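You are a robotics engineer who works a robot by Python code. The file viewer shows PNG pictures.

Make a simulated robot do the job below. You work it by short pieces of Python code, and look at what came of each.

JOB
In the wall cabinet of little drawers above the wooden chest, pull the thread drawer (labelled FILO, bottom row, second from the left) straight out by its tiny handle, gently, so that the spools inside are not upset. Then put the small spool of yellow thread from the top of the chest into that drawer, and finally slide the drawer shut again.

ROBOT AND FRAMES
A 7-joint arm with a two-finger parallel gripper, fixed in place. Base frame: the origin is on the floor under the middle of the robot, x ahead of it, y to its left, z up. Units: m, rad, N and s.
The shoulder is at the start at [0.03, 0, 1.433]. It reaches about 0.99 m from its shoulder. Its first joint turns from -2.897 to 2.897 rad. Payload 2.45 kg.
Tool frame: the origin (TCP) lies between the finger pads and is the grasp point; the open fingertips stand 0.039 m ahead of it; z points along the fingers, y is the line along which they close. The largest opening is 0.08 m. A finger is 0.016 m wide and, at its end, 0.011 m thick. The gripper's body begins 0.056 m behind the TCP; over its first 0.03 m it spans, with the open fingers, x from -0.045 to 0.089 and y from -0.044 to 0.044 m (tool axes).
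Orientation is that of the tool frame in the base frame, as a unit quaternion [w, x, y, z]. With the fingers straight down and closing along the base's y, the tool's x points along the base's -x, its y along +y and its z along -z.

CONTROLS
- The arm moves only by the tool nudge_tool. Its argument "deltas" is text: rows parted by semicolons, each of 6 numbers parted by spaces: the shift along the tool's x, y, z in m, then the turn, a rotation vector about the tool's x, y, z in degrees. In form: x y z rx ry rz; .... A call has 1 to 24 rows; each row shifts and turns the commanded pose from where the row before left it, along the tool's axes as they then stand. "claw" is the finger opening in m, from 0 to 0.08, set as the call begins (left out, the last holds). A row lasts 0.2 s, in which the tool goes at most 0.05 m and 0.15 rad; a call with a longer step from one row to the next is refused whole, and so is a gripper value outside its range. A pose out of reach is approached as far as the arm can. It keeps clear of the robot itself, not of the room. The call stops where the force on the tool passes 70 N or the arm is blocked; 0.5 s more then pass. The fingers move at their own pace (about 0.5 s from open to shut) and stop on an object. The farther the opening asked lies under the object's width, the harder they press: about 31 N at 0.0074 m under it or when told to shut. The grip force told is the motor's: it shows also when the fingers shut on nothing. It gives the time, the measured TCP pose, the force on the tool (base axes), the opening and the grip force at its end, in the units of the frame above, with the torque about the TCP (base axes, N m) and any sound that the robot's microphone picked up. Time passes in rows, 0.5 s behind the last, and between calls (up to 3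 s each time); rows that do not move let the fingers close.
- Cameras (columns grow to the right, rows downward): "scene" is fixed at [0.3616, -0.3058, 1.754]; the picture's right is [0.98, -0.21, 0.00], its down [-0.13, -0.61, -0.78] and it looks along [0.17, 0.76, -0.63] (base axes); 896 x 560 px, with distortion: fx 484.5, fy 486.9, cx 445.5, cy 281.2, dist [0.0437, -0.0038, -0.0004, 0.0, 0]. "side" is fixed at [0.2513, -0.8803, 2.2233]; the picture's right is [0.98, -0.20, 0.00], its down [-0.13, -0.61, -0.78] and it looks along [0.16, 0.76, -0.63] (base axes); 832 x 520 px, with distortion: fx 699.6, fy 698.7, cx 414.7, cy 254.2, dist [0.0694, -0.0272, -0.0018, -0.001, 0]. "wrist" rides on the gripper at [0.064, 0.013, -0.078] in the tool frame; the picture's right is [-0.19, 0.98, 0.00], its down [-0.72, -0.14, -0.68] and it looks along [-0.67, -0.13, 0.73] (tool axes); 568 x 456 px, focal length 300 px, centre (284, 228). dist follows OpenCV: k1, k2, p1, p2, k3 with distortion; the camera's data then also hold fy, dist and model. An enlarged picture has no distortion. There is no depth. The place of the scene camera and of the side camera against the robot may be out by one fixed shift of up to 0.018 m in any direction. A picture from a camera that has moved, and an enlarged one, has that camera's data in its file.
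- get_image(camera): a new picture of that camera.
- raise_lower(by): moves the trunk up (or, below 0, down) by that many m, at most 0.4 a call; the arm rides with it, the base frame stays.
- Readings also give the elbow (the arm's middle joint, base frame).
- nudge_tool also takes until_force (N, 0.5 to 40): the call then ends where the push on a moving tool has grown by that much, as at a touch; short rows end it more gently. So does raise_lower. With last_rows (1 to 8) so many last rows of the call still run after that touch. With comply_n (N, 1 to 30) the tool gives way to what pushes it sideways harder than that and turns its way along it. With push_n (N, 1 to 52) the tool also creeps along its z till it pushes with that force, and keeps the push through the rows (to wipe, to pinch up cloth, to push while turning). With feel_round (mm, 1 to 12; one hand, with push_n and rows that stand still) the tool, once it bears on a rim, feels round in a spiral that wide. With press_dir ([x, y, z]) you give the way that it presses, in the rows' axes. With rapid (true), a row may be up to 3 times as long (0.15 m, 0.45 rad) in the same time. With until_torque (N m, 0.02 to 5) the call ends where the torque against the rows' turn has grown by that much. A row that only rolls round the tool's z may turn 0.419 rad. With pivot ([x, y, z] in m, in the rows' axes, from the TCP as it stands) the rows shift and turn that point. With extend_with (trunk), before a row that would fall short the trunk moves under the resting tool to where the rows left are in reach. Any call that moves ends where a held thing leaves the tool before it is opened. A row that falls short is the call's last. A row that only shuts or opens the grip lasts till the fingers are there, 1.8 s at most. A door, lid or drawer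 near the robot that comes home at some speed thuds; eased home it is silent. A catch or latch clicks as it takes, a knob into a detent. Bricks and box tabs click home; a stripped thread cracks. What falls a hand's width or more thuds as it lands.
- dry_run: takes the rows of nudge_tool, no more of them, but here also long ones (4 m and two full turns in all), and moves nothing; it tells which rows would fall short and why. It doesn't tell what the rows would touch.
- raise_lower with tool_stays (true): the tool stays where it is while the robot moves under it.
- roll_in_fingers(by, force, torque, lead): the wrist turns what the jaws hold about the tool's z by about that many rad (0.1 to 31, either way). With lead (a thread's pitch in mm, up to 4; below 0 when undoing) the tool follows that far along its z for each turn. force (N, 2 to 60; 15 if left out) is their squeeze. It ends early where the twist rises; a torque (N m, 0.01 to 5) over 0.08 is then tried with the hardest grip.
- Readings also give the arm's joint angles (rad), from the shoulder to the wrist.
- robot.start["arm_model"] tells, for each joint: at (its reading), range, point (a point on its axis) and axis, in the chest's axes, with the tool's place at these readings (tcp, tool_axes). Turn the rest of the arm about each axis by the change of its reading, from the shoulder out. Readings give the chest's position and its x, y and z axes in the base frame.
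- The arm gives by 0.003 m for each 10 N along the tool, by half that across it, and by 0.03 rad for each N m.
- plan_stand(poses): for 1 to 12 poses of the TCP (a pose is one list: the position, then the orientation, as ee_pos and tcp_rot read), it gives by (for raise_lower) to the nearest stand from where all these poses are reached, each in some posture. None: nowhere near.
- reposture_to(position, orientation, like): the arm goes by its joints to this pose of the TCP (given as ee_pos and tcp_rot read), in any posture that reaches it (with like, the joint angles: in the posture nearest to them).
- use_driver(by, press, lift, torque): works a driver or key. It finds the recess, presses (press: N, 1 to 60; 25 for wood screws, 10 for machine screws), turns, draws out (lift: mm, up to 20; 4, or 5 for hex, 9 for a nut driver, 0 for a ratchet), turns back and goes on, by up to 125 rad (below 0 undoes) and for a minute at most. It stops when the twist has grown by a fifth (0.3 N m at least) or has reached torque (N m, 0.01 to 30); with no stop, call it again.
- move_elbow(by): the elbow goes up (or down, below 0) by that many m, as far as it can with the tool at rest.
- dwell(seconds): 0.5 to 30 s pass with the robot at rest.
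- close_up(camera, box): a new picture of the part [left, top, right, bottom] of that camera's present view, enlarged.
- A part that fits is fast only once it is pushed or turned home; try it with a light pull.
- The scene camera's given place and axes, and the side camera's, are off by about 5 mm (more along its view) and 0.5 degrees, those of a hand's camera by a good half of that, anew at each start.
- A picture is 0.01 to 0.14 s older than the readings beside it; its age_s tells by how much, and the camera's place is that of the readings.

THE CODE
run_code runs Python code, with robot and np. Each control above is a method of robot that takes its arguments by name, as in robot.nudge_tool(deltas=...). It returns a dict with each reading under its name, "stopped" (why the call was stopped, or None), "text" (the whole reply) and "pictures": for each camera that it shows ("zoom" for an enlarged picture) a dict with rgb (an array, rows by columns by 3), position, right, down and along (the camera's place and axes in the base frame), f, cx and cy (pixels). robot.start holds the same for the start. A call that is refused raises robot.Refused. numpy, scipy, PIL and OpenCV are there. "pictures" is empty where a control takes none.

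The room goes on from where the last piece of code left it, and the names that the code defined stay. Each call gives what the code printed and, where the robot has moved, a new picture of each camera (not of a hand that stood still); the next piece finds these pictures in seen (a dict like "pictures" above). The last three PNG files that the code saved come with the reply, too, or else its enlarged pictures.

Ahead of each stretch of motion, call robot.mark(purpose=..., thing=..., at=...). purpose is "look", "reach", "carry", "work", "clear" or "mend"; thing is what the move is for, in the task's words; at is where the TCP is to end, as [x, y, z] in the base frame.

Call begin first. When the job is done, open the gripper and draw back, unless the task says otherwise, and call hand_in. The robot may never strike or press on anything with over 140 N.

Request:
begin()

```text
The code runs in /workdir/runs/start0.
t: 0.0
ee_pos: [0.239, 0.5274, 1.4567]
tcp_rot: [-0.001, -0.001, 1.0, 0.001]
ft_force: [-0.1, -0.1, 1.1]
torque: [0.0, -0.03, 0.0]
gripper_width: 0.0799
grip_force: 0.0
joint angles: [-1.169, 0.443, 0.031, 1.564, -0.016, 1.136, 1.206]
elbow: [0.1078, 0.1935, 1.7831]
trunk travel left (down, up): [-0.461, 0.079]
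chest position: [0.0012, -0.0006, 1.4331]
chest axes: [[1.0, 0.0, -0.0002], [0.0, 1.0, -0.0002], [0.0002, 0.0002, 1.0]]
at 0 s; pictures: scene, wrist, side
```

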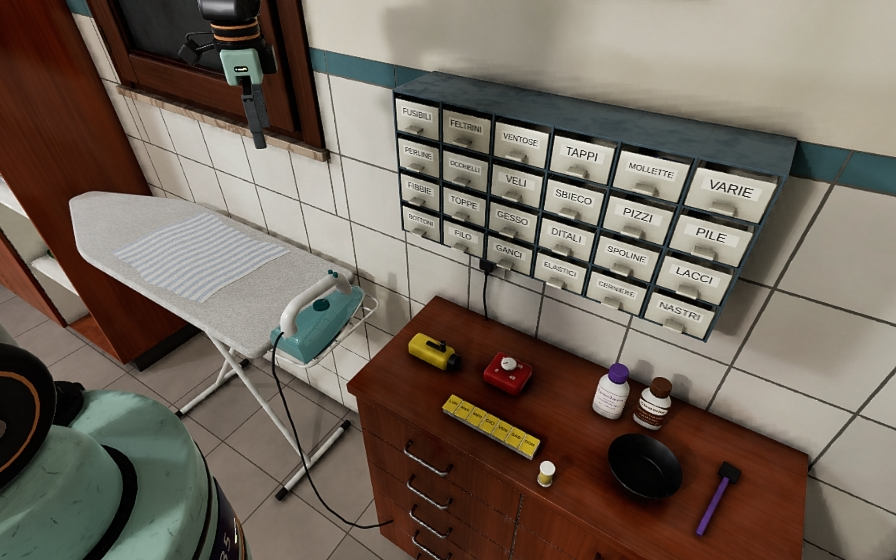

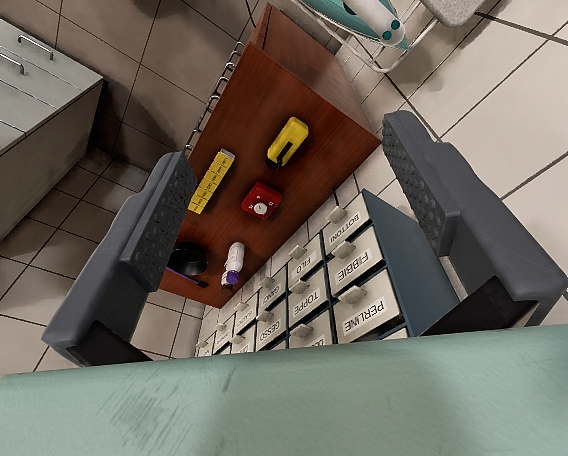

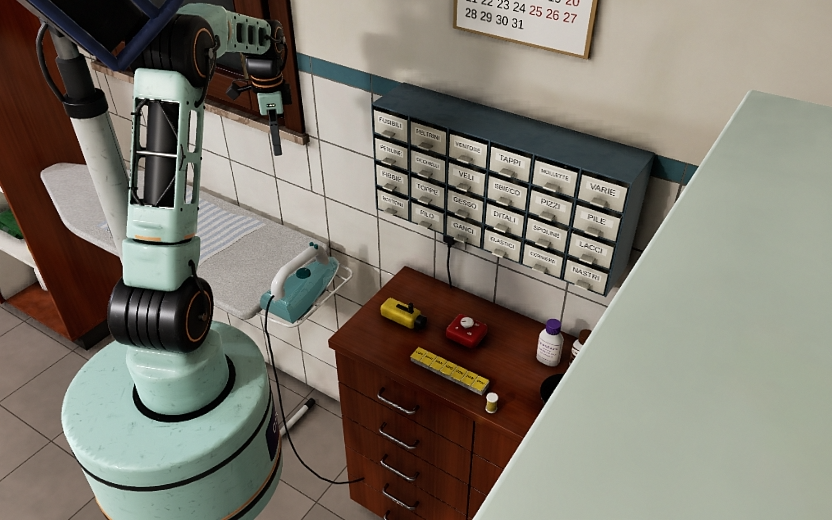

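```python
import json
s=robot.start
for k,v in s.items():
    if k!='pictures': print(k, v)
for c,p in s['pictures'].items():
    print(c,{k:v for k,v in p.items() if k!='rgb'})
z1=robot.close_up(camera='scene',box=[390,180,550,280])
z2=robot.close_up(camera='side',box=[365,170,505,258])
z3=robot.close_up(camera='wrist',box=[250,190,390,302])
for z in (z1,z2,z3):
    print(z['text']); p=z['pictures']['zoom']; print({k:v for k,v in p.items() if k!='rgb'}, p['rgb'].shape)
```

```text
stopped None
text t: 0.0
ee_pos: [0.239, 0.5274, 1.4567]
tcp_rot: [-0.001, -0.001, 1.0, 0.001]
ft_force: [-0.1, -0.1, 1.1]
torque: [0.0, -0.03, 0.0]
gripper_width: 0.0799
grip_force: 0.0
joint angles: [-1.169, 0.443, 0.031, 1.564, -0.016, 1.136, 1.206]
elbow: [0.1078, 0.1935, 1.7831]
trunk travel left (down, up): [-0.461, 0.079]
chest position: [0.0012, -0.0006, 1.4331]
chest axes: [[1.0, 0.0, -0.0002], [0.0, 1.0, -0.0002], [0.0002, 0.0002, 1.0]]
t 0.0
ee_pos [0.239, 0.5274, 1.4567]
tcp_rot [-0.001, -0.001, 1.0, 0.001]
ft_force [-0.1, -0.1, 1.1]
torque [0.0, -0.03, 0.0]
gripper_width 0.0799
grip_force 0.0
joint angles [-1.169, 0.443, 0.031, 1.564, -0.016, 1.136, 1.206]
elbow [0.1078, 0.1935, 1.7831]
trunk travel left (down, up) [-0.461, 0.079]
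chest position [0.0012, -0.0006, 1.4331]
chest axes [[1.0, 0.0, -0.0002], [0.0, 1.0, -0.0002], [0.0002, 0.0002, 1.0]]
arm_model {'at': [-1.17024, 0.44244, 0.03176, 1.56329, -0.01484, 1.13621, 1.20515], 'range': [[-2.86234, 2.86234], [-1.46608, 2.05949], [-2.56563, 2.56563], [0.03491, 2.56563], [-2.86234, 2.86234], [-2.00713, 2.00713], [-3.00197, 3.00197]], 'point': [[0.0297, -0.0002, -0.1728], [0.0297, -0.0003, 0.0003], [0.05, 0.0477, 0.1103], [0.1101, 0.1929, 0.35], [0.1554, 0.3098, 0.3354], [0.238, 0.5254, 0.2282], [0.238, 0.5254, 0.1582]], 'axis': [[0.0002, 0.0002, -1.0], [-0.9208, 0.39, -0.0001], [0.1668, 0.3941, 0.9038], [-0.9315, 0.3634, 0.0134], [0.3244, 0.8471, -0.4209], [-0.9339, 0.3576, -0.0001], [0.0001, 0.0, -1.0]], 'slides': [False, False, False, False, False, False, False], 'tcp': [0.238, 0.5254, 0.0246], 'tool_axes': [[-1.0, 0.0, -0.0001], [0.0, 1.0, 0.0], [0.0001, 0.0, -1.0]]}
scene {'position': array([ 0.3616, -0.3058,  1.754 ]), 'right': array([ 0.9766, -0.2149,  0.    ]), 'down': array([-0.1348, -0.6125, -0.7789]), 'along': array([ 0.1674,  0.7607, -0.6271]), 'f': 484.5, 'cx': 445.5, 'cy': 281.2, 'fy': 486.9, 'dist': array([ 0.0437, -0.0038, -0.0004,  0.    ,  0.    ]), 'model': 'radial', 'age_s': 0.111}
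wrist {'position': array([0.1747, 0.5399, 1.5339]), 'right': array([0.1943, 0.9809, 0.001 ]), 'down': array([ 0.7175, -0.1427,  0.6819]), 'along': array([ 0.669 , -0.1318, -0.7315]), 'f': 300.1, 'cx': 284.0, 'cy': 228.0, 'age_s': 0.1}
side {'position': array([ 0.2513, -0.8803,  2.2233]), 'right': array([ 0.9789, -0.2046,  0.    ]), 'down': array([-0.1285, -0.6147, -0.7782]), 'along': array([ 0.1592,  0.7618, -0.628 ]), 'f': 699.6, 'cx': 414.7, 'cy': 254.2, 'fy': 698.7, 'dist': array([ 0.0694, -0.0272, -0.0018, -0.001 ,  0.    ]), 'model': 'radial', 'age_s': 0.118}
5.61 times; it has an f, cx and cy of its own
{'position': array([ 0.3616, -0.3058,  1.754 ]), 'right': array([ 0.9766, -0.2149,  0.    ]), 'down': array([-0.1348, -0.6125, -0.7789]), 'along': array([ 0.1674,  0.7607, -0.6271]), 'f': 2717.2, 'cx': 310.9, 'cy': 566.5, 'age_s': 0.111} (563, 896, 3)
5.89 times; it has an f, cx and cy of its own
{'position': array([ 0.2513, -0.8803,  2.2233]), 'right': array([ 0.9789, -0.2046,  0.    ]), 'down': array([-0.1285, -0.6147, -0.7782]), 'along': array([ 0.1592,  0.7618, -0.628 ]), 'f': 4120.0, 'cx': 296.5, 'cy': 495.7, 'age_s': 0.118} (518, 832, 3)
4.06 times; it has an f, cx and cy of its own
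{'position': array([0.1747, 0.5399, 1.5339]), 'right': array([0.1943, 0.9809, 0.001 ]), 'down': array([ 0.7175, -0.1427,  0.6819]), 'along': array([ 0.669 , -0.1318, -0.7315]), 'f': 1217.5, 'cx': 137.9, 'cy': 155.0, 'age_s': 0.1} (456, 568, 3)
at 0 s; pictures: 002_zoom.png, 003_zoom.png, 004_zoom.png
```

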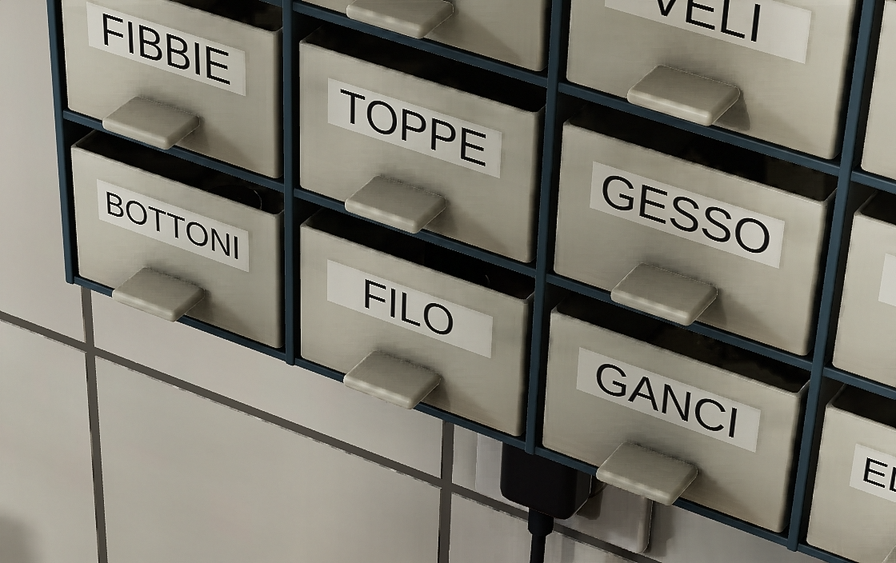

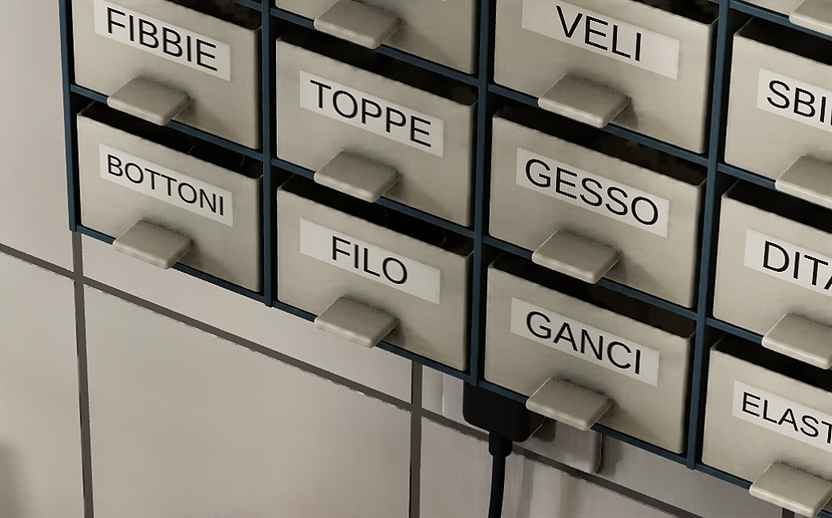

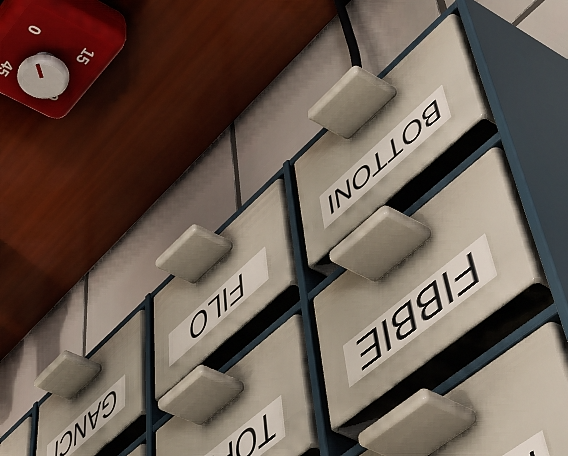

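```python
import cv2
from PIL import Image, ImageDraw
from scipy.spatial.transform import Rotation as Rot
np.set_printoptions(precision=4,suppress=True)
def ray(p,u,v):
    fx=p['f'];fy=p.get('fy',fx)
    if 'dist' in p:
        K=np.array([[fx,0,p['cx']],[0,fy,p['cy']],[0,0,1]])
        x,y=cv2.undistortPoints(np.array([[[u,v]]],float),K,np.array(p['dist'],float))[0,0]
    else: x=(u-p['cx'])/fx;y=(v-p['cy'])/fy
    d=np.array(p['along'])+x*np.array(p['right'])+y*np.array(p['down'])
    return np.array(p['position'],float),d/np.linalg.norm(d)
def proj(p,X):
    d=np.array(X)-p['position'];x=d@p['right']/(d@p['along']);y=d@p['down']/(d@p['along'])
    if 'dist' in p:
        k1,k2,p1,p2,k3=p['dist'];r2=x*x+y*y;k=1+k1*r2+k2*r2*r2
        x,y=x*k+2*p1*x*y+p2*(r2+2*x*x),y*k+p1*(r2+2*y*y)+2*p2*x*y
    return np.array([p['cx']+p['f']*x,p['cy']+p.get('fy',p['f'])*y])
def tri(*obs):
    A=np.zeros((3,3));b=np.zeros(3);rs=[ray(*o) for o in obs]
    for o,d in rs:
        M=np.eye(3)-np.outer(d,d);A+=M;b+=M@o
    X=np.linalg.solve(A,b)
    return X,np.array([np.linalg.norm(np.cross(X-o,d)) for o,d in rs])
def onplane(p,u,v,n,c):
    o,d=ray(p,u,v);n=np.array(n,float);return o+d*(c-o@n)/(d@n)
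Z1,Z2,Z3=[z['pictures']['zoom'] for z in (z1,z2,z3)]
pts={'filo tab front-left':((344,377),(314,319),(194,225)),
'filo tab front-right':((411,403),(368,342),(156,262)),
'filo tab back-left':((374,350),(342,296),(232,240)),
'filo tab back-right':((441,376),(398,320),(195,279)),
'frame 1/2 bottom':((289,364),(268,305),(288,161)),
'frame 2/3 bottom':((529,453),(474,385),(149,294)),
'frame 0 bottom':((69,283),(73,230),(459,0)),
'bott tab FL':((113,292),(113,243),(355,68)),
'bott tab FR':((175,315),(164,264),(308,114)),
'ganci tab FL':((597,471),(526,401),(66,351)),
'ganci tab FR':((670,499),(585,425),(35,382)),
}
for k,(a,b,c) in pts.items():
    print(k,tri((Z1,*a),(Z3,*c)),tri((Z2,*b),(Z3,*c)))
z4=robot.close_up(camera='scene',box=[490,430,640,524])
z5=robot.close_up(camera='side',box=[430,360,570,448])
z6=robot.close_up(camera='scene',box=[380,60,820,360])
Z4,Z5,Z6=[z['pictures']['zoom'] for z in (z4,z5,z6)]
```

```text
filo tab front-left (array([0.5474, 0.4922, 1.1799]), array([0.0037, 0.0037])) (array([0.5438, 0.4927, 1.1831]), array([0.0034, 0.0034]))
filo tab front-right (array([0.5678, 0.472 , 1.1792]), array([0.0036, 0.0036])) (array([0.563 , 0.4728, 1.183 ]), array([0.0031, 0.0031]))
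filo tab back-left (array([0.5618, 0.5068, 1.1792]), array([0.0045, 0.0045])) (array([0.5586, 0.5072, 1.1817]), array([0.0043, 0.0043]))
filo tab back-right (array([0.583 , 0.4868, 1.1787]), array([0.0036, 0.0036])) (array([0.5793, 0.4873, 1.1813]), array([0.0032, 0.0032]))
frame 1/2 bottom (array([0.5363, 0.5348, 1.1597]), array([0.0027, 0.0027])) (array([0.5329, 0.5348, 1.1629]), array([0.0025, 0.0025]))
frame 2/3 bottom (array([0.6106, 0.4605, 1.1589]), array([0.0028, 0.0028])) (array([0.6069, 0.4614, 1.1621]), array([0.0028, 0.0028]))
frame 0 bottom (array([0.4626, 0.6066, 1.1623]), array([0.0018, 0.0018])) (array([0.4596, 0.6058, 1.1653]), array([0.0013, 0.0013]))
bott tab FL (array([0.4735, 0.5652, 1.1814]), array([0.0033, 0.0033])) (array([0.4703, 0.5648, 1.1842]), array([0.0025, 0.0025]))
bott tab FR (array([0.494 , 0.5457, 1.1804]), array([0.0035, 0.0035])) (array([0.4894, 0.5454, 1.1839]), array([0.0023, 0.0023]))
ganci tab FL (array([0.6219, 0.4186, 1.1786]), array([0.0036, 0.0036])) (array([0.6178, 0.42  , 1.182 ]), array([0.0038, 0.0038]))
ganci tab FR (array([0.6422, 0.3981, 1.1785]), array([0.0033, 0.0033])) (array([0.6378, 0.3997, 1.182 ]), array([0.0035, 0.0035]))
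at 0 s; pictures: 005_zoom.png, 006_zoom.png, 007_zoom.png
```

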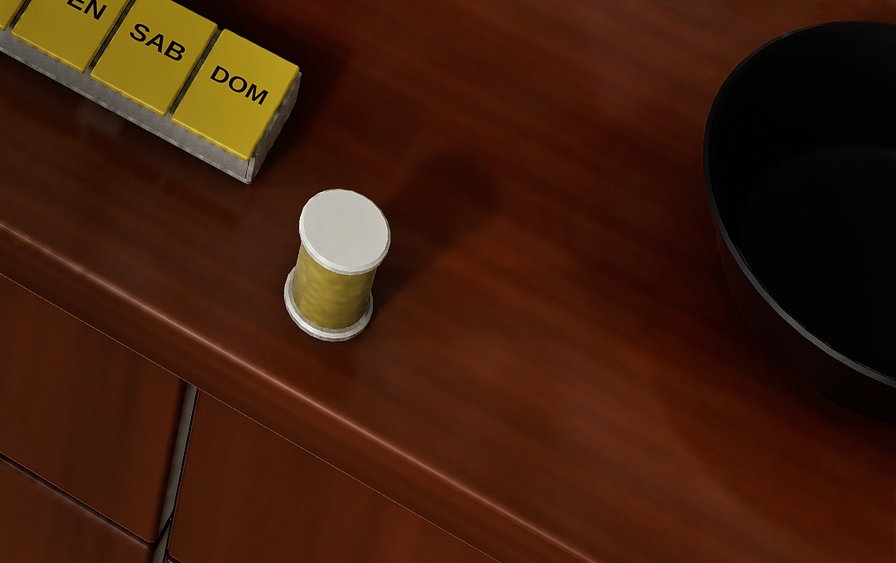

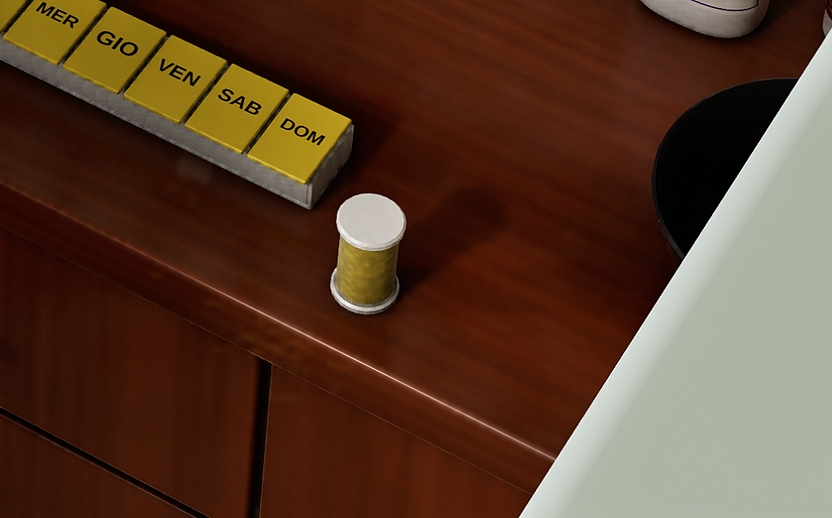

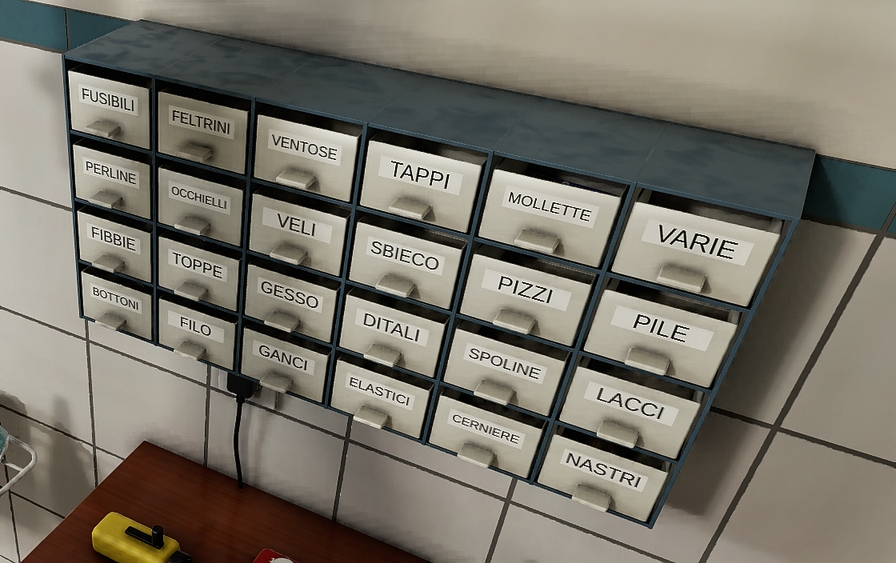

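```python
n=np.array([1,1,0])/2**.5; t=np.array([1,-1,0])/2**.5; up=np.array([0,0,1.])
def L(X): return np.array([X@n,X@t,X[2]])
c=0.757
for k,uv in {'TL':(63,55),'TR':(800,219),'BL':(81,318),'BR':(651,527)}.items():
    X=onplane(Z6,*uv,n,c);print(k,X,L(X))
zt=onplane(Z6,63,55,n,c)[2]
for k,uv in {'TL':(63,55),'TR':(800,219),'TLb':(139,20),'TRb':(815,149)}.items():
    X=onplane(Z6,*uv,up,zt);print(k,X,L(X))
for k,uv in {'filo TL':(301,224),'filo TR':(527,303),'filo BL':(301,357),'filo BR':(521,437),'tabBL':(374,350),'tabBR':(441,376),'toppe tab BL':(377,174),'toppe BL':(300,186)}.items():
    X=onplane(Z1,*uv,n,c);print(k,X,L(X))
print('spool top',tri((Z4,345,228),(Z5,371,219)))
S=robot.start['pictures']
print('chest corner back-left',tri((S['scene'],436,296),(S['wrist'],382,143)),tri((S['side'],405,266),(S['wrist'],382,143)))
print('chest corner front-left',tri((S['scene'],347,383),(S['wrist'],247,42)),tri((S['side'],328,339),(S['wrist'],247,42)))
print('timer knob',tri((S['scene'],509,362),(S['wrist'],261,208)))
z7=robot.close_up(camera='scene',box=[180,40,340,160]);z8=robot.close_up(camera='side',box=[210,70,350,165]);z9=robot.close_up(camera='wrist',box=[140,100,340,260])
Z7,Z8,Z9=[z['pictures']['zoom'] for z in (z7,z8,z9)]
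for Zx in (Z7,Z8):
    print([proj(Zx,np.array([0.239+dx,0.5274+dy,1.4567-0.039])) for dy in(-0.051,-.04,0.04,0.051) for dx in (-.008,.008)])
```

```text
TL [0.4638 0.6068 1.4654] [ 0.757  -0.1011  1.4654]
TR [0.9098 0.1607 1.4634] [0.757  0.5297 1.4634]
BL [0.4644 0.6062 1.164 ] [ 0.757  -0.1003  1.164 ]
BR [0.9086 0.1619 1.163 ] [0.757 0.528 1.163]
TL [0.4638 0.6068 1.4654] [ 0.757  -0.1011  1.4654]
TR [0.9061 0.1575 1.4654] [0.752  0.5293 1.4654]
TLb [0.5582 0.7041 1.4654] [ 0.8926 -0.1032  1.4654]
TRb [1.0048 0.2564 1.4654] [0.8918 0.5292 1.4654]
filo TL [0.5416 0.529  1.2275] [0.757  0.0089 1.2275]
filo TR [0.6085 0.4621 1.2265] [0.757  0.1035 1.2265]
filo BL [0.5415 0.5291 1.1686] [0.757  0.0088 1.1686]
filo BR [0.609  0.4615 1.1686] [0.757  0.1043 1.1686]
tabBL [0.5643 0.5063 1.1837] [0.757  0.041  1.1837]
tabBR [0.5847 0.4858 1.1827] [0.757  0.0699 1.1827]
toppe tab BL [0.5643 0.5063 1.2588] [0.757  0.041  1.2588]
toppe BL [0.5413 0.5292 1.2435] [0.757  0.0085 1.2435]
spool top (array([0.6442, 0.1199, 0.9411]), array([0.0004, 0.0004]))
chest corner back-left (array([0.5556, 0.7046, 0.8716]), array([0.0016, 0.0016])) (array([0.5518, 0.703 , 0.8768]), array([0.0008, 0.0008]))
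chest corner front-left (array([0.2928, 0.4468, 0.8744]), array([0.0037, 0.0037])) (array([0.291 , 0.4467, 0.8775]), array([0.0024, 0.0024]))
timer knob (array([0.6574, 0.3852, 0.9221]), array([0.0044, 0.0044]))
[array([448.7191, 541.4152]), array([497.5285, 537.0872]), array([451.024 , 527.9927]), array([499.312 , 523.7554]), array([466.4274, 438.2937]), array([511.2341, 434.6383]), array([468.3752, 426.9509]), array([512.7421, 423.3661])]
[array([405.8626, 493.1716]), array([446.0929, 488.8959]), array([404.3045, 479.1638]), array([444.3195, 474.9343]), array([393.4625, 381.6879]), array([431.9782, 377.7731]), array([392.0358, 368.8606]), array([430.354 , 364.9863])]
at 0 s; pictures: 008_zoom.png, 009_zoom.png, 010_zoom.png
```

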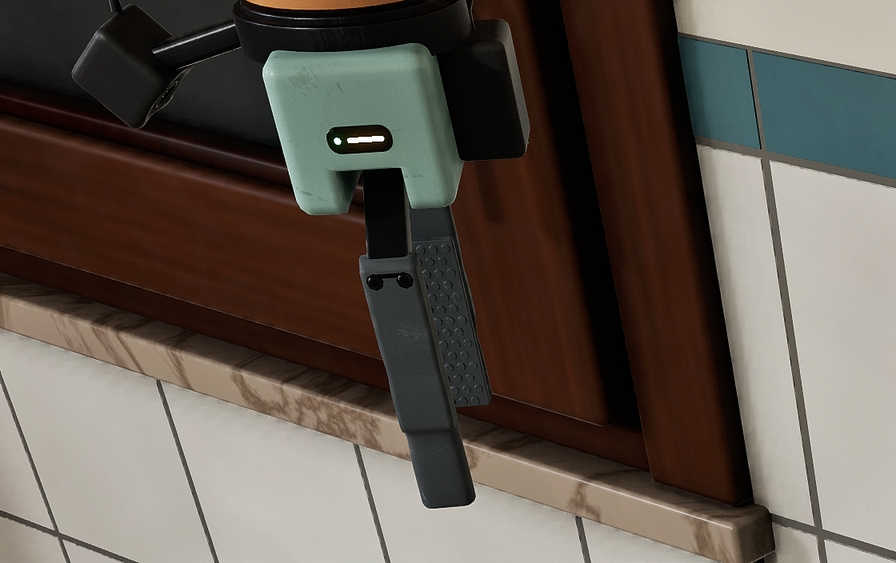

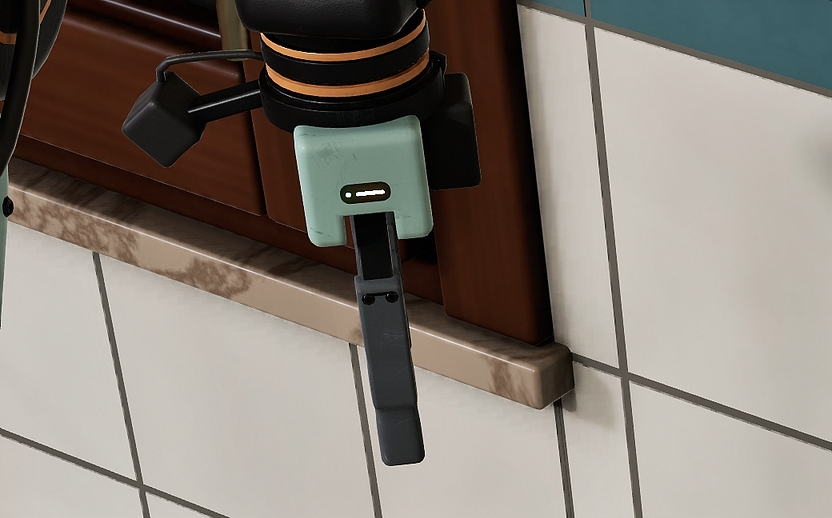

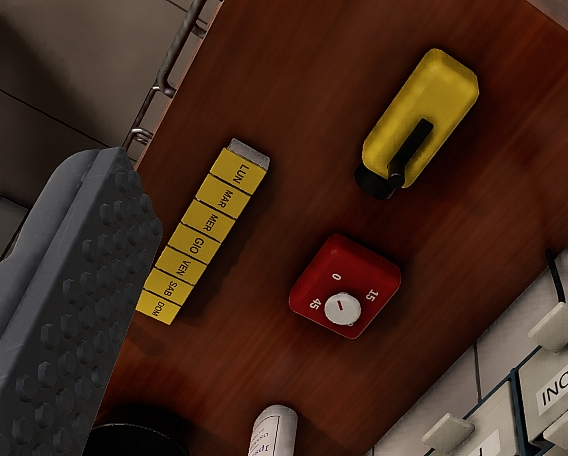

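```python
SH=np.array([0.0064,-0.0083,-0.0084])
def fix(p,sh=None):
    q=dict(p);q['position']=np.array(p['position'])+(SH if sh is None else sh);return q
for k,(a,b,c_) in pts.items():
    X,e=tri((fix(Z1),*a),(fix(Z2),*b),(Z3,*c_));print(k,L(X),e)
def Rq(q): return Rot.from_quat([q[1],q[2],q[3],q[0]]).as_matrix()
def qR(R): q=Rot.from_matrix(R).as_quat();return [q[3],q[0],q[1],q[2]]
def ori(pitch,az=45):
    a=np.radians(az);p=np.radians(pitch);h=np.array([np.cos(a),np.sin(a),0])
    z=h*np.cos(p)-up*np.sin(p);y=np.cross(up,h);return np.column_stack([np.cross(y,z),y,z])
def W(a,b,z): return a*n+b*t+z*up
cmdP=np.array(robot.start['ee_pos']);cmdR=Rq(robot.start['tcp_rot'])
def rows(poses,P=None,R=None):
    P=cmdP if P is None else P;R=cmdR if R is None else R;out=[]
    for p,r in poses:
        d=R.T@(p-P);w=Rot.from_matrix(R.T@r).as_rotvec(degrees=True)
        out.append(' '.join('%.6f'%x for x in [*d,*w]));P,R=p,r
    return '; '.join(out)
print(robot.dry_run(deltas=rows([(W(0.64,0.062,1.215),ori(30)),(W(0.71,0.062,1.195),ori(30)),(W(0.62,0.062,1.195),ori(30)),(W(0.56,0.062,1.21),ori(30)),(np.array([0.62,0.1,1.03]),ori(65)),(np.array([0.64,0.11,0.93]),ori(65)),(W(0.6,0.2,1.30),ori(65)),(W(0.68,0.062,1.31),ori(65)),(W(0.68,0.062,1.23),ori(65))]))['text'])
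za=robot.close_up(camera='wrist',box=[30,130,280,380]);zb=robot.close_up(camera='wrist',box=[340,90,568,350])
ZA,ZB=za['pictures']['zoom'],zb['pictures']['zoom']
```

```text
filo tab front-left [0.7393 0.0455 1.1706] [0.0026 0.0023 0.0021]
filo tab front-right [0.7387 0.074  1.1706] [0.0032 0.0029 0.0017]
filo tab back-left [0.7605 0.0455 1.1697] [0.0027 0.0022 0.003 ]
filo tab back-right [0.7605 0.0747 1.1694] [0.0025 0.0021 0.0016]
frame 1/2 bottom [0.7622 0.0069 1.1493] [0.0021 0.002  0.0009]
frame 2/3 bottom [0.7611 0.113  1.15  ] [0.0024 0.0024 0.0009]
frame 0 bottom [ 0.7622 -0.0977  1.1498] [0.0015 0.0016 0.0001]
bott tab FL [ 0.7399 -0.0597  1.1701] [0.0023 0.0016 0.0017]
bott tab FR [ 0.7397 -0.0314  1.1699] [0.0031 0.0024 0.0015]
ganci tab FL [0.7389 0.1509 1.1708] [0.0029 0.0029 0.002 ]
ganci tab FR [0.7383 0.1798 1.171 ] [0.003  0.003  0.0015]
would fall short: row 4 (row 4: joint 2, 5 at its end (1 is at the shoulder); short by 0.022 m and 0.017 rad; another posture of the arm reaches the last pose; with extend_with the robot looks for a place from which the rows are in reach)
at 0 s; pictures: scene, wrist, side, 012_zoom.png, 013_zoom.png
```

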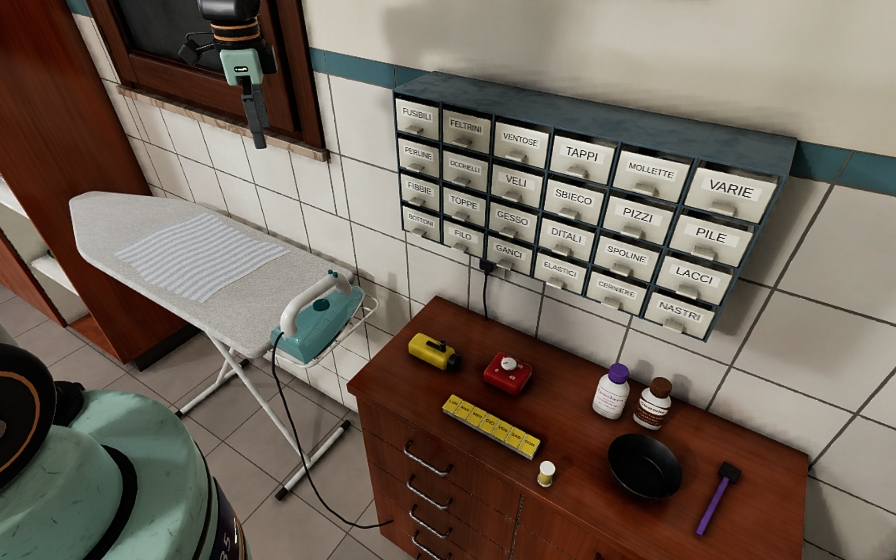

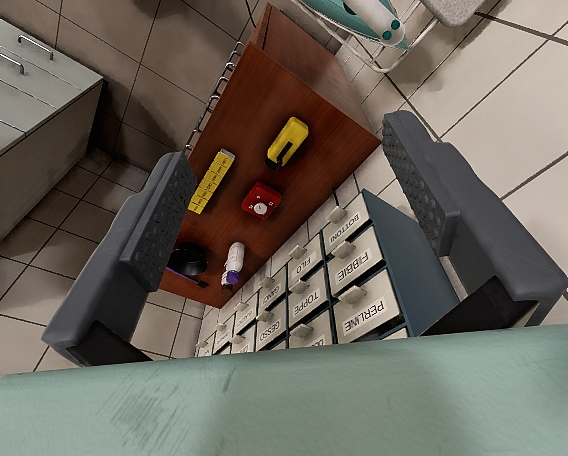

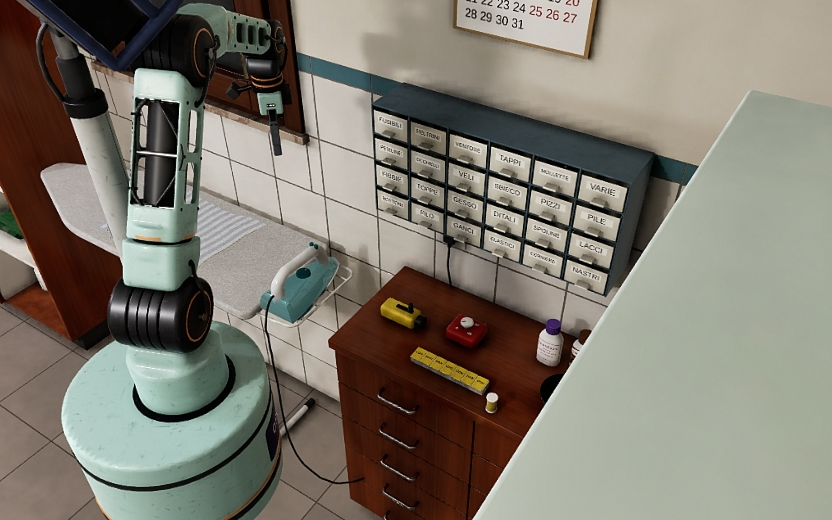

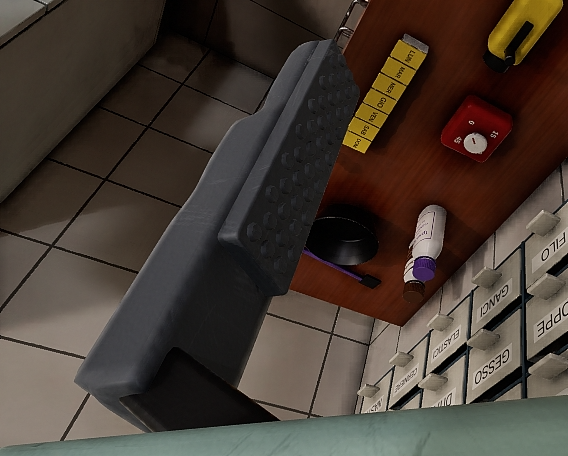

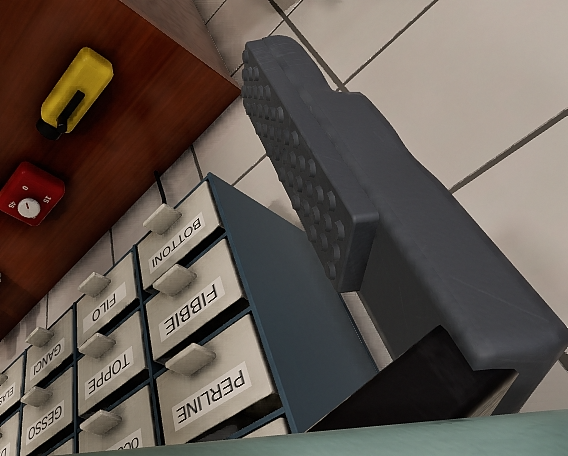

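```python
def totool(p,P,R):
    q=dict(p);q['position']=R.T@(p['position']-P)
    for k in('right','down','along'):q[k]=R.T@p[k]
    return q
TA,TB=totool(ZA,cmdP,cmdR),totool(ZB,cmdP,cmdR)
for uv in [(333,38),(360,92),(238,240),(285,293)]: print('A',onplane(TA,*uv,[0,1,0],-0.04))
for uv in [(246,42),(242,97),(353,220),(337,291)]: print('B',onplane(TB,*uv,[0,1,0],0.04))
am=robot.start['arm_model']
from scipy.optimize import least_squares
def fk(q,chest):
    R=np.eye(3);T=np.zeros(3);ps=[]
    for i in range(7):
        p=np.array(am['point'][i]);a=np.array(am['axis'][i]);Ri=Rot.from_rotvec(a/np.linalg.norm(a)*(q[i]-am['at'][i])).as_matrix()
        ps.append(R@p+T+chest);T=R@(p-Ri@p)+T;R=R@Ri
    return R@np.array(am['tcp'])+T+chest,R@np.array(am['tool_axes']).T,ps
def ik(P,R,chest,q0):
    def f(q):
        p,r,_=fk(q,chest);return np.r_[(p-P)*10,Rot.from_matrix(r.T@R).as_rotvec(),0.01*(q-q0),0.02*q[2]]
    rg=np.array(am['range']);s=least_squares(f,q0,bounds=(rg[:,0],rg[:,1]));return s.x,np.linalg.norm(s.fun[:6])
plan=[(W(0.64,0.062,1.2),ori(30)),(W(0.71,0.062,1.185),ori(30)),(W(0.62,0.062,1.185),ori(30)),(W(0.57,0.062,1.19),ori(30)),(np.array([0.62,0.1,1.03]),ori(65)),(np.array([0.64,0.11,0.92]),ori(65)),(W(0.6,0.2,1.30),ori(65)),(W(0.68,0.062,1.31),ori(65)),(W(0.68,0.062,1.22),ori(65))]
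for dz in (-0.15,-0.22,-0.3):
    q=np.array(am['at']);print(dz)
    for P,R in plan:
        ch=np.array([0.0012,-0.0006,1.4331+dz]);q,e=ik(P,R,ch,q);print(q.round(2),round(e,3),L(fk(q,ch)[2][3]))
print('iron',tri((fix(S['scene']),335,275),(S['wrist'],392,30)))
```

```text
A [ 0.0128 -0.04    0.0343]
A [-0.0024 -0.04    0.035 ]
A [ 0.0118 -0.04   -0.0242]
A [-0.0024 -0.04   -0.0238]
B [0.0135 0.04   0.0317]
B [-0.0004  0.04    0.0339]
B [ 0.0135  0.04   -0.0253]
B [-0.0007  0.04   -0.0252]
-0.15
[-0.83  0.53 -0.16  2.14 -0.22 -0.58  0.21] 0.0 [0.2587 0.0179 1.6145]
[-0.76  0.66 -0.06  1.92 -0.18 -0.49  0.16] 0.0 [0.2999 0.0331 1.5805]
[-0.72  0.53 -0.03  2.2  -0.15 -0.64  0.09] 0.0 [0.2588 0.0397 1.614 ]
[-0.69  0.45 -0.01  2.35 -0.15 -0.71  0.06] 0.0 [0.2323 0.0429 1.6314]
[-0.32  0.85 -0.32  1.85 -1.73 -0.5   1.21] 0.001 [0.3107 0.1816 1.522 ]
[-0.16  1.09 -0.09  1.68 -1.61 -0.34  1.02] 0.0 [0.3245 0.2466 1.4377]
[-0.63  0.38 -0.24  1.75 -2.74 -0.64  2.5 ] 0.001 [0.2034 0.0611 1.6459]
[-0.93  0.49 -0.3   1.56 -2.86 -0.69  2.87] 0.0 [0.2453 0.0019 1.6232]
[-0.85  0.58 -0.19  1.65 -2.86 -0.49  2.85] 0.0 [0.2765 0.0132 1.6009]
-0.22
[-0.82  0.38 -0.15  2.11 -0.29 -0.41  0.26] 0.0 [0.2083 0.0214 1.5755]
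[-0.75  0.53 -0.06  1.9  -0.25 -0.34  0.22] 0.0 [0.2599 0.0325 1.5436]
[-0.72  0.37 -0.03  2.18 -0.2  -0.47  0.14] 0.0 [0.2051 0.0356 1.5768]
[-0.69  0.28 -0.01  2.33 -0.19 -0.51  0.12] 0.0 [0.169  0.0368 1.5929]
[-0.37  0.72 -0.38  1.86 -1.94 -0.55  1.43] 0.001 [0.2853 0.1558 1.4936]
[-0.16  0.94 -0.1   1.75 -1.85 -0.35  1.26] 0.0 [0.3033 0.2296 1.4221]
[-0.56  0.31 -0.16  1.64 -2.86 -0.8   2.62] 0.0 [0.1781 0.0643 1.5872]
[-0.98  0.45 -0.38  1.44 -2.86 -0.86  2.89] 0.001 [ 0.2296 -0.0039  1.5626]
[-0.91  0.51 -0.27  1.58 -2.86 -0.65  2.87] 0.0 [0.2513 0.004  1.5493]
-0.3
[-0.79  0.24 -0.1   2.04 -0.48 -0.21  0.44] 0.0 [0.1572 0.0262 1.5175]
[-0.74  0.41 -0.03  1.84 -0.47 -0.17  0.44] 0.0 [0.218  0.0337 1.4901]
[-0.73  0.22 -0.04  2.12 -0.35 -0.26  0.3 ] 0.0 [0.1497 0.0312 1.52  ]
[-0.7   0.11 -0.02  2.26 -0.34 -0.29  0.27] 0.0 [0.1055 0.0307 1.532 ]
[ 0.15  0.56  0.29  1.84  0.3   0.44 -0.97] 0.001 [0.1783 0.215  1.4564]
[ 0.07  0.79  0.22  1.79  0.49  0.28 -1.18] 0.0 [0.2335 0.2546 1.3924]
[-0.4   0.28  0.05  1.48  0.15  0.98 -0.4 ] 0.0 [0.1594 0.0766 1.5129]
[-0.71  0.41  0.02  1.25  0.03  1.04 -0.07] 0.0 [0.2183 0.0376 1.4898]
[-0.71  0.43  0.01  1.46  0.04  0.82 -0.09] 0.0 [0.227  0.0373 1.4848]
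iron (array([0.3002, 0.6865, 0.9886]), array([0.0029, 0.0029]))
at 0 s; pictures: none, as the robot has not moved
```

```python
from scipy.spatial.transform import Slerp
def smooth(s): return s*s*(3-2*s)
def line(P1,R1,N,P0=None,R0=None):
    P0=cmdP if P0 is None else P0;R0=cmdR if R0 is None else R0
    sl=Slerp([0,1],Rot.from_matrix([R0,R1]))
    return [(P0+(P1-P0)*smooth(i/N),sl(smooth(i/N)).as_matrix()) for i in range(1,N+1)]
def go(poses,**kw):
    global cmdP,cmdR,last
    r=robot.nudge_tool(deltas=rows(poses),**kw);last=r
    if r['stopped']: cmdP=np.array(r['ee_pos']);cmdR=Rq(r['tcp_rot'])
    else: cmdP,cmdR=poses[-1]
    print(r['text']);print('L meas',L(np.array(r['ee_pos'])),'cmd',L(cmdP),'rot err deg',Rot.from_matrix(cmdR.T@Rq(r['tcp_rot'])).as_rotvec(degrees=True))
    return r
pre=W(0.66,0.059,1.195)
robot.mark(purpose='reach',thing='handle of the thread drawer (FILO)',at=pre.tolist())
r=robot.raise_lower(by=-0.22);print(r['text'])
cmdP=np.array(r['ee_pos']);cmdR=Rq(r['tcp_rot'])
path=line(pre,ori(30),16)
print(robot.dry_run(deltas=rows(path+[(W(0.72,0.059,1.185),ori(30)),(W(0.62,0.059,1.185),ori(30)),(W(0.57,0.059,1.19),ori(30))]))['text'])
```

```text
t: 3.2
ee_pos: [0.2388, 0.5244, 1.2376]
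tcp_rot: [-0.001, -0.001, 1.0, 0.001]
ft_force: [0.0, 0.4, -0.3]
torque: [0.0, 0.04, 0.0]
gripper_width: 0.0799
grip_force: 0.1
joint angles: [-1.169, 0.442, 0.033, 1.564, -0.016, 1.138, 1.206]
elbow: [0.1106, 0.1946, 1.5619]
trunk travel left (down, up): [-0.241, 0.299]
chest position: [-0.0, 0.0008, 1.2128]
chest axes: [[1.0, 0.0, -0.0002], [0.0, 1.0, -0.0002], [0.0002, 0.0002, 1.0]]
every row is in reach
at 3 s; pictures: scene, wrist, side
```

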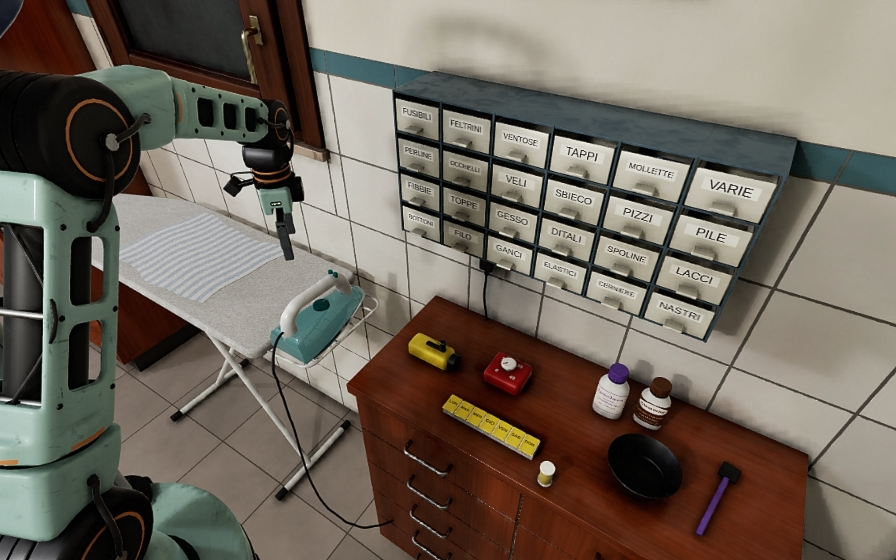

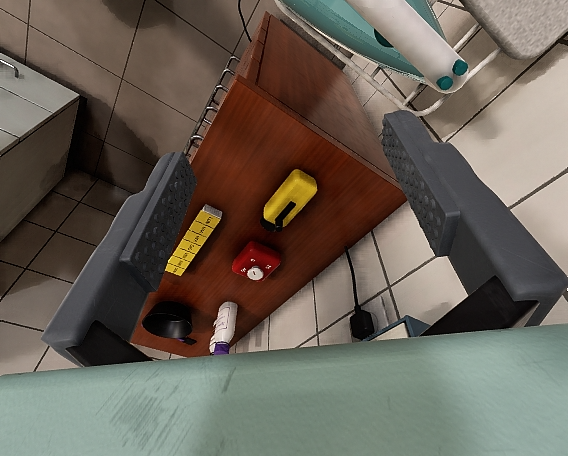

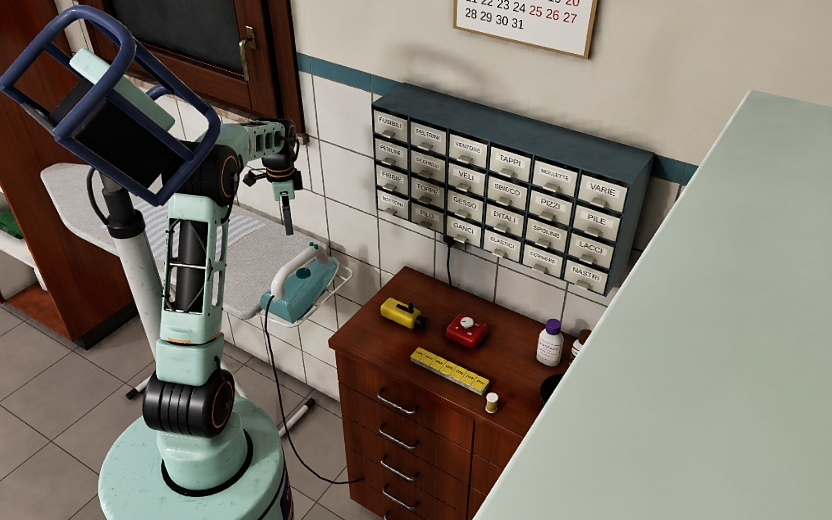

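```python
S1=dict(seen);P1=cmdP.copy();R1=cmdR.copy()
def zoom(cam,box): return robot.close_up(camera=cam,box=[int(b) for b in box])['pictures']['zoom']
Y1=zoom('scene',[210,170,360,270]);Y2=zoom('side',[220,160,360,250]);Y3=zoom('wrist',[140,160,340,320])
go(path,claw=0.046)
Y4=zoom('scene',[370,190,520,284]);Y5=zoom('side',[350,170,490,258]);Y6=zoom('wrist',[190,80,390,240])
```

```text
t: 9.0
ee_pos: [0.5078, 0.4246, 1.1955]
tcp_rot: [0.461, -0.331, 0.802, 0.188]
ft_force: [-0.3, -1.0, -1.0]
torque: [-0.01, 0.01, -0.01]
gripper_width: 0.046
grip_force: 0.1
joint angles: [0.187, 0.787, 1.19, 2.058, -2.402, 0.613, 1.876]
elbow: [0.3295, -0.0194, 1.487]
joints allow a turn about the tool's z of: [2.269, -5.585]
trunk travel left (down, up): [-0.241, 0.299]
chest position: [-0.0, 0.0003, 1.2108]
chest axes: [[1.0, 0.0, -0.0003], [0.0, 1.0, 0.0], [0.0003, 0.0, 1.0]]
L meas [0.6593 0.0588 1.1955] cmd [0.66  0.059 1.195] rot err deg [ 0.3341  0.3043 -0.0463]
at 9 s; pictures: scene, wrist, side, 022_zoom.png, 023_zoom.png, 024_zoom.png
```

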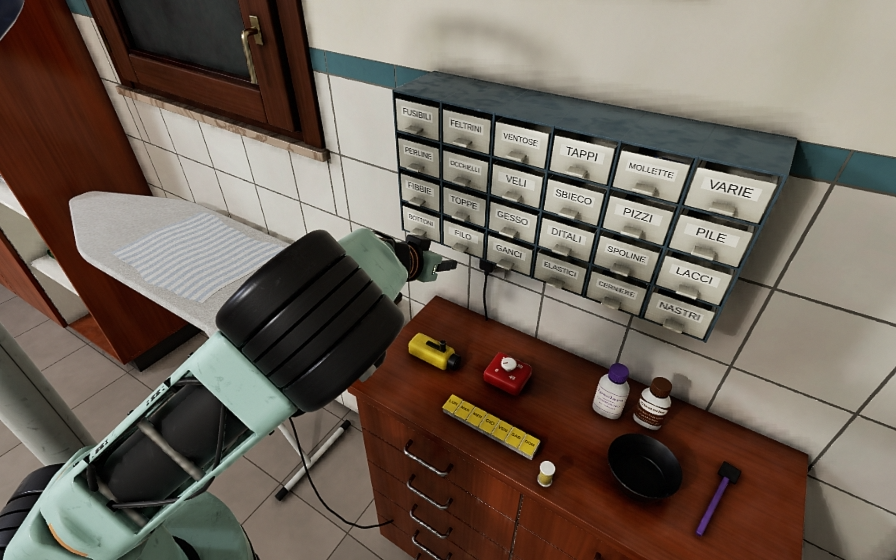

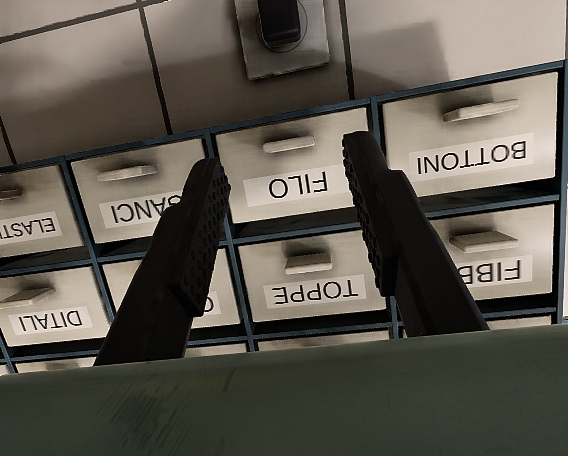

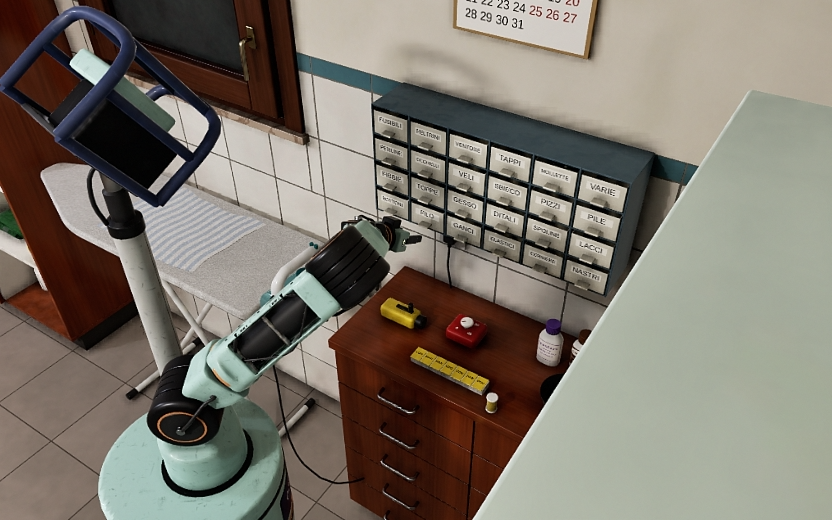

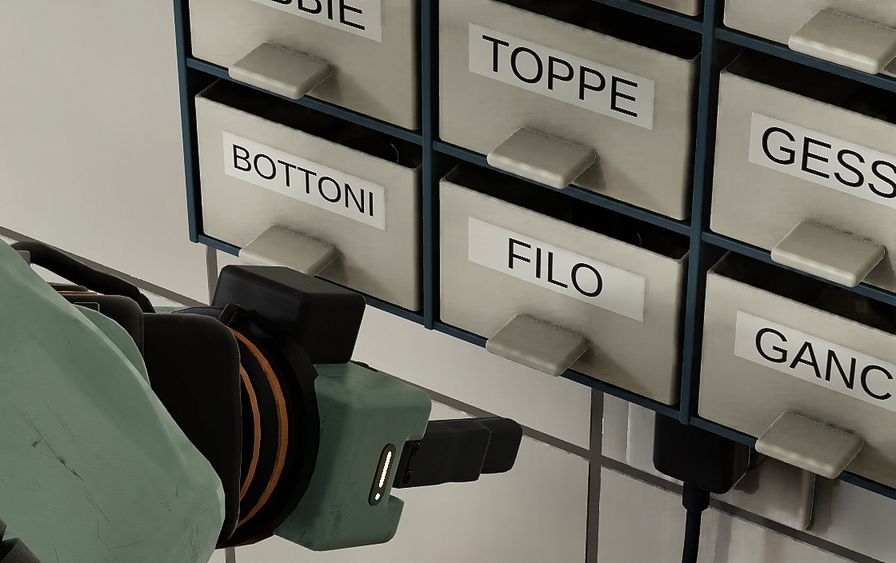

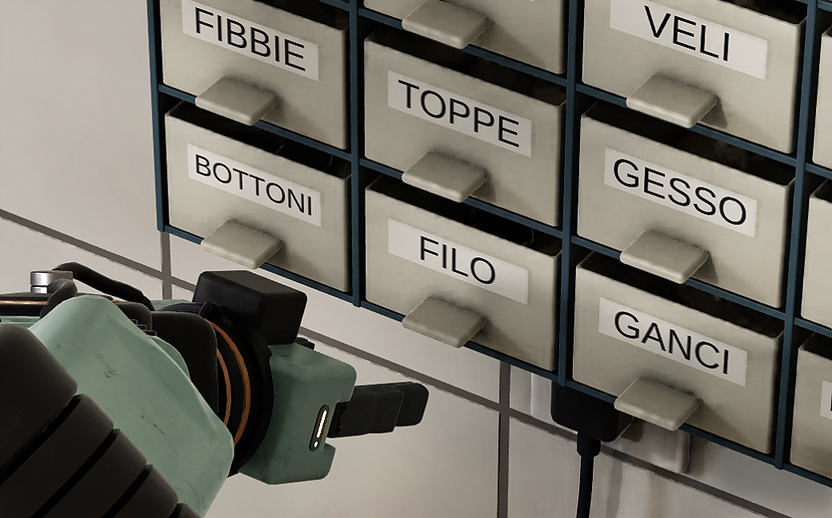

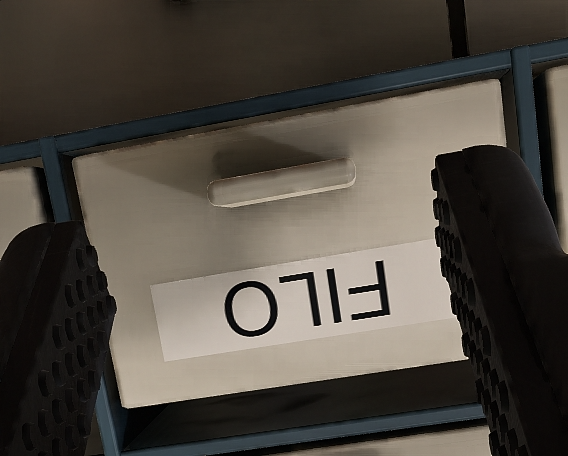

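```python
S2=dict(seen);P2=np.array(last['ee_pos']);R2=Rq(last['tcp_rot'])
T6=totool(Y6,P2,R2);print(T6['position'],TA['position'])
for off in (0,0.0015):
  for uv in [(83,222),(113,298)]: print('A',onplane(T6,*uv,[0,1,0],-0.023-off))
  for uv in [(437,155),(438,232)]: print('B',onplane(T6,*uv,[0,1,0],0.023+off))
obs={'tabFL':[(Z1,344,379),(Z2,314,321),(Z3,194,225),(Y6,356,172)],
'tabFR':[(Z1,411,403),(Z2,368,342),(Z3,156,262),(Y6,207,193)],
'f12':[(Z1,289,364),(Z2,268,305),(Z3,288,161),(Y6,519,46)],
'f23':[(Z1,529,453),(Z2,474,385),(Z3,149,294),(Y6,46,138)],
'dBL':[(Z1,301,357),(Z2,277,300),(Z3,282,178),(Y6,499,79)],
'dBR':[(Z1,521,437),(Z2,467,372),(Z3,155,293),(Y6,72,157)],
'dTR':[(Z1,527,303),(Z2,470,256),(Y6,122,407)],
'labBR':[(Z1,491,358),(Z2,439,305),(Z3,168,335),(Y6,150,285)],
'labTR':[(Z1,493,317),(Z2,440,269),(Z3,170,367),(Y6,166,361)],
'f01':[(Z1,69,283),(Z2,73,230),(S2['wrist'],563,60)],
}
for k,o in obs.items():
    oo=[(fix(p) if p is Z1 or p is Z2 else p,u,v) for p,u,v in o]
    X,e=tri(*oo);print(k,L(X),e, L(tri(*oo[2:])[0]) if len(oo)==4 else '')
for Zx in (Y4,Y5):
    print([proj(fix(Zx),P2+R2@np.array([dx,dy,0.039])).round() for dy in(-0.034,-.023) for dx in (-.008,.008)])
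def sv(p,name,g=1.0):
    Image.fromarray((255*(p['rgb']/255.)**g).astype(np.uint8)).save(name)
sv(Y1,'a.png');sv(Y6,'b.png',0.55);sv(Y3,'c.png')
print([proj(fix(Y1),P1+R1@np.array([dx,dy,0.039])).round() for dy in(-0.051,-.04) for dx in (-.008,.008)])
```

```text
[ 0.0648  0.0122 -0.0772] [ 0.0644  0.0128 -0.077 ]
A [ 0.0126 -0.023   0.0238]
A [ 0.0001 -0.023   0.024 ]
B [0.0164 0.023  0.017 ]
B [0.0032 0.023  0.0216]
A [ 0.0104 -0.0245  0.0281]
A [-0.0027 -0.0245  0.0283]
B [0.0097 0.0245 0.0301]
B [-0.0053  0.0245  0.0353]
tabFL [0.7396 0.0454 1.1695] [0.0025 0.0023 0.0016 0.0006] [0.7379 0.045  1.1691]
tabFR [0.7391 0.0745 1.1695] [0.0027 0.0038 0.0014 0.0019] [0.7386 0.0754 1.1678]
f12 [0.7626 0.0067 1.1486] [0.002  0.0022 0.0009 0.0007] [0.7618 0.0068 1.1481]
f23 [0.7612 0.1133 1.1493] [0.002  0.003  0.0006 0.0014] [0.7615 0.1142 1.148 ]
dBL [0.7624 0.012  1.1542] [0.0024 0.0022 0.0005 0.0006] [0.7618 0.0119 1.1542]
dBR [0.762  0.1086 1.1537] [0.0025 0.0028 0.0022 0.0008] [0.7603 0.1082 1.153 ]
dTR [0.7621 0.1089 1.2143] [0.0019 0.0031 0.0012] 
labBR [0.7598 0.096  1.1861] [0.0022 0.0028 0.0005 0.001 ] [0.7598 0.0965 1.1853]
labTR [0.7602 0.0958 1.2042] [0.0023 0.0029 0.0005 0.0007] [0.76   0.0961 1.2036]
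f01 [ 0.7641 -0.0995  1.1481] [0.0017 0.0012 0.0005] 
[array([533., 418.]), array([519., 464.]), array([504., 407.]), array([491., 453.])]
[array([446., 388.]), array([435., 425.]), array([424., 380.]), array([413., 416.])]
[array([494., 506.]), array([444., 512.]), array([494., 488.]), array([445., 493.])]
at 9 s; pictures: a.png, b.png, c.png
```

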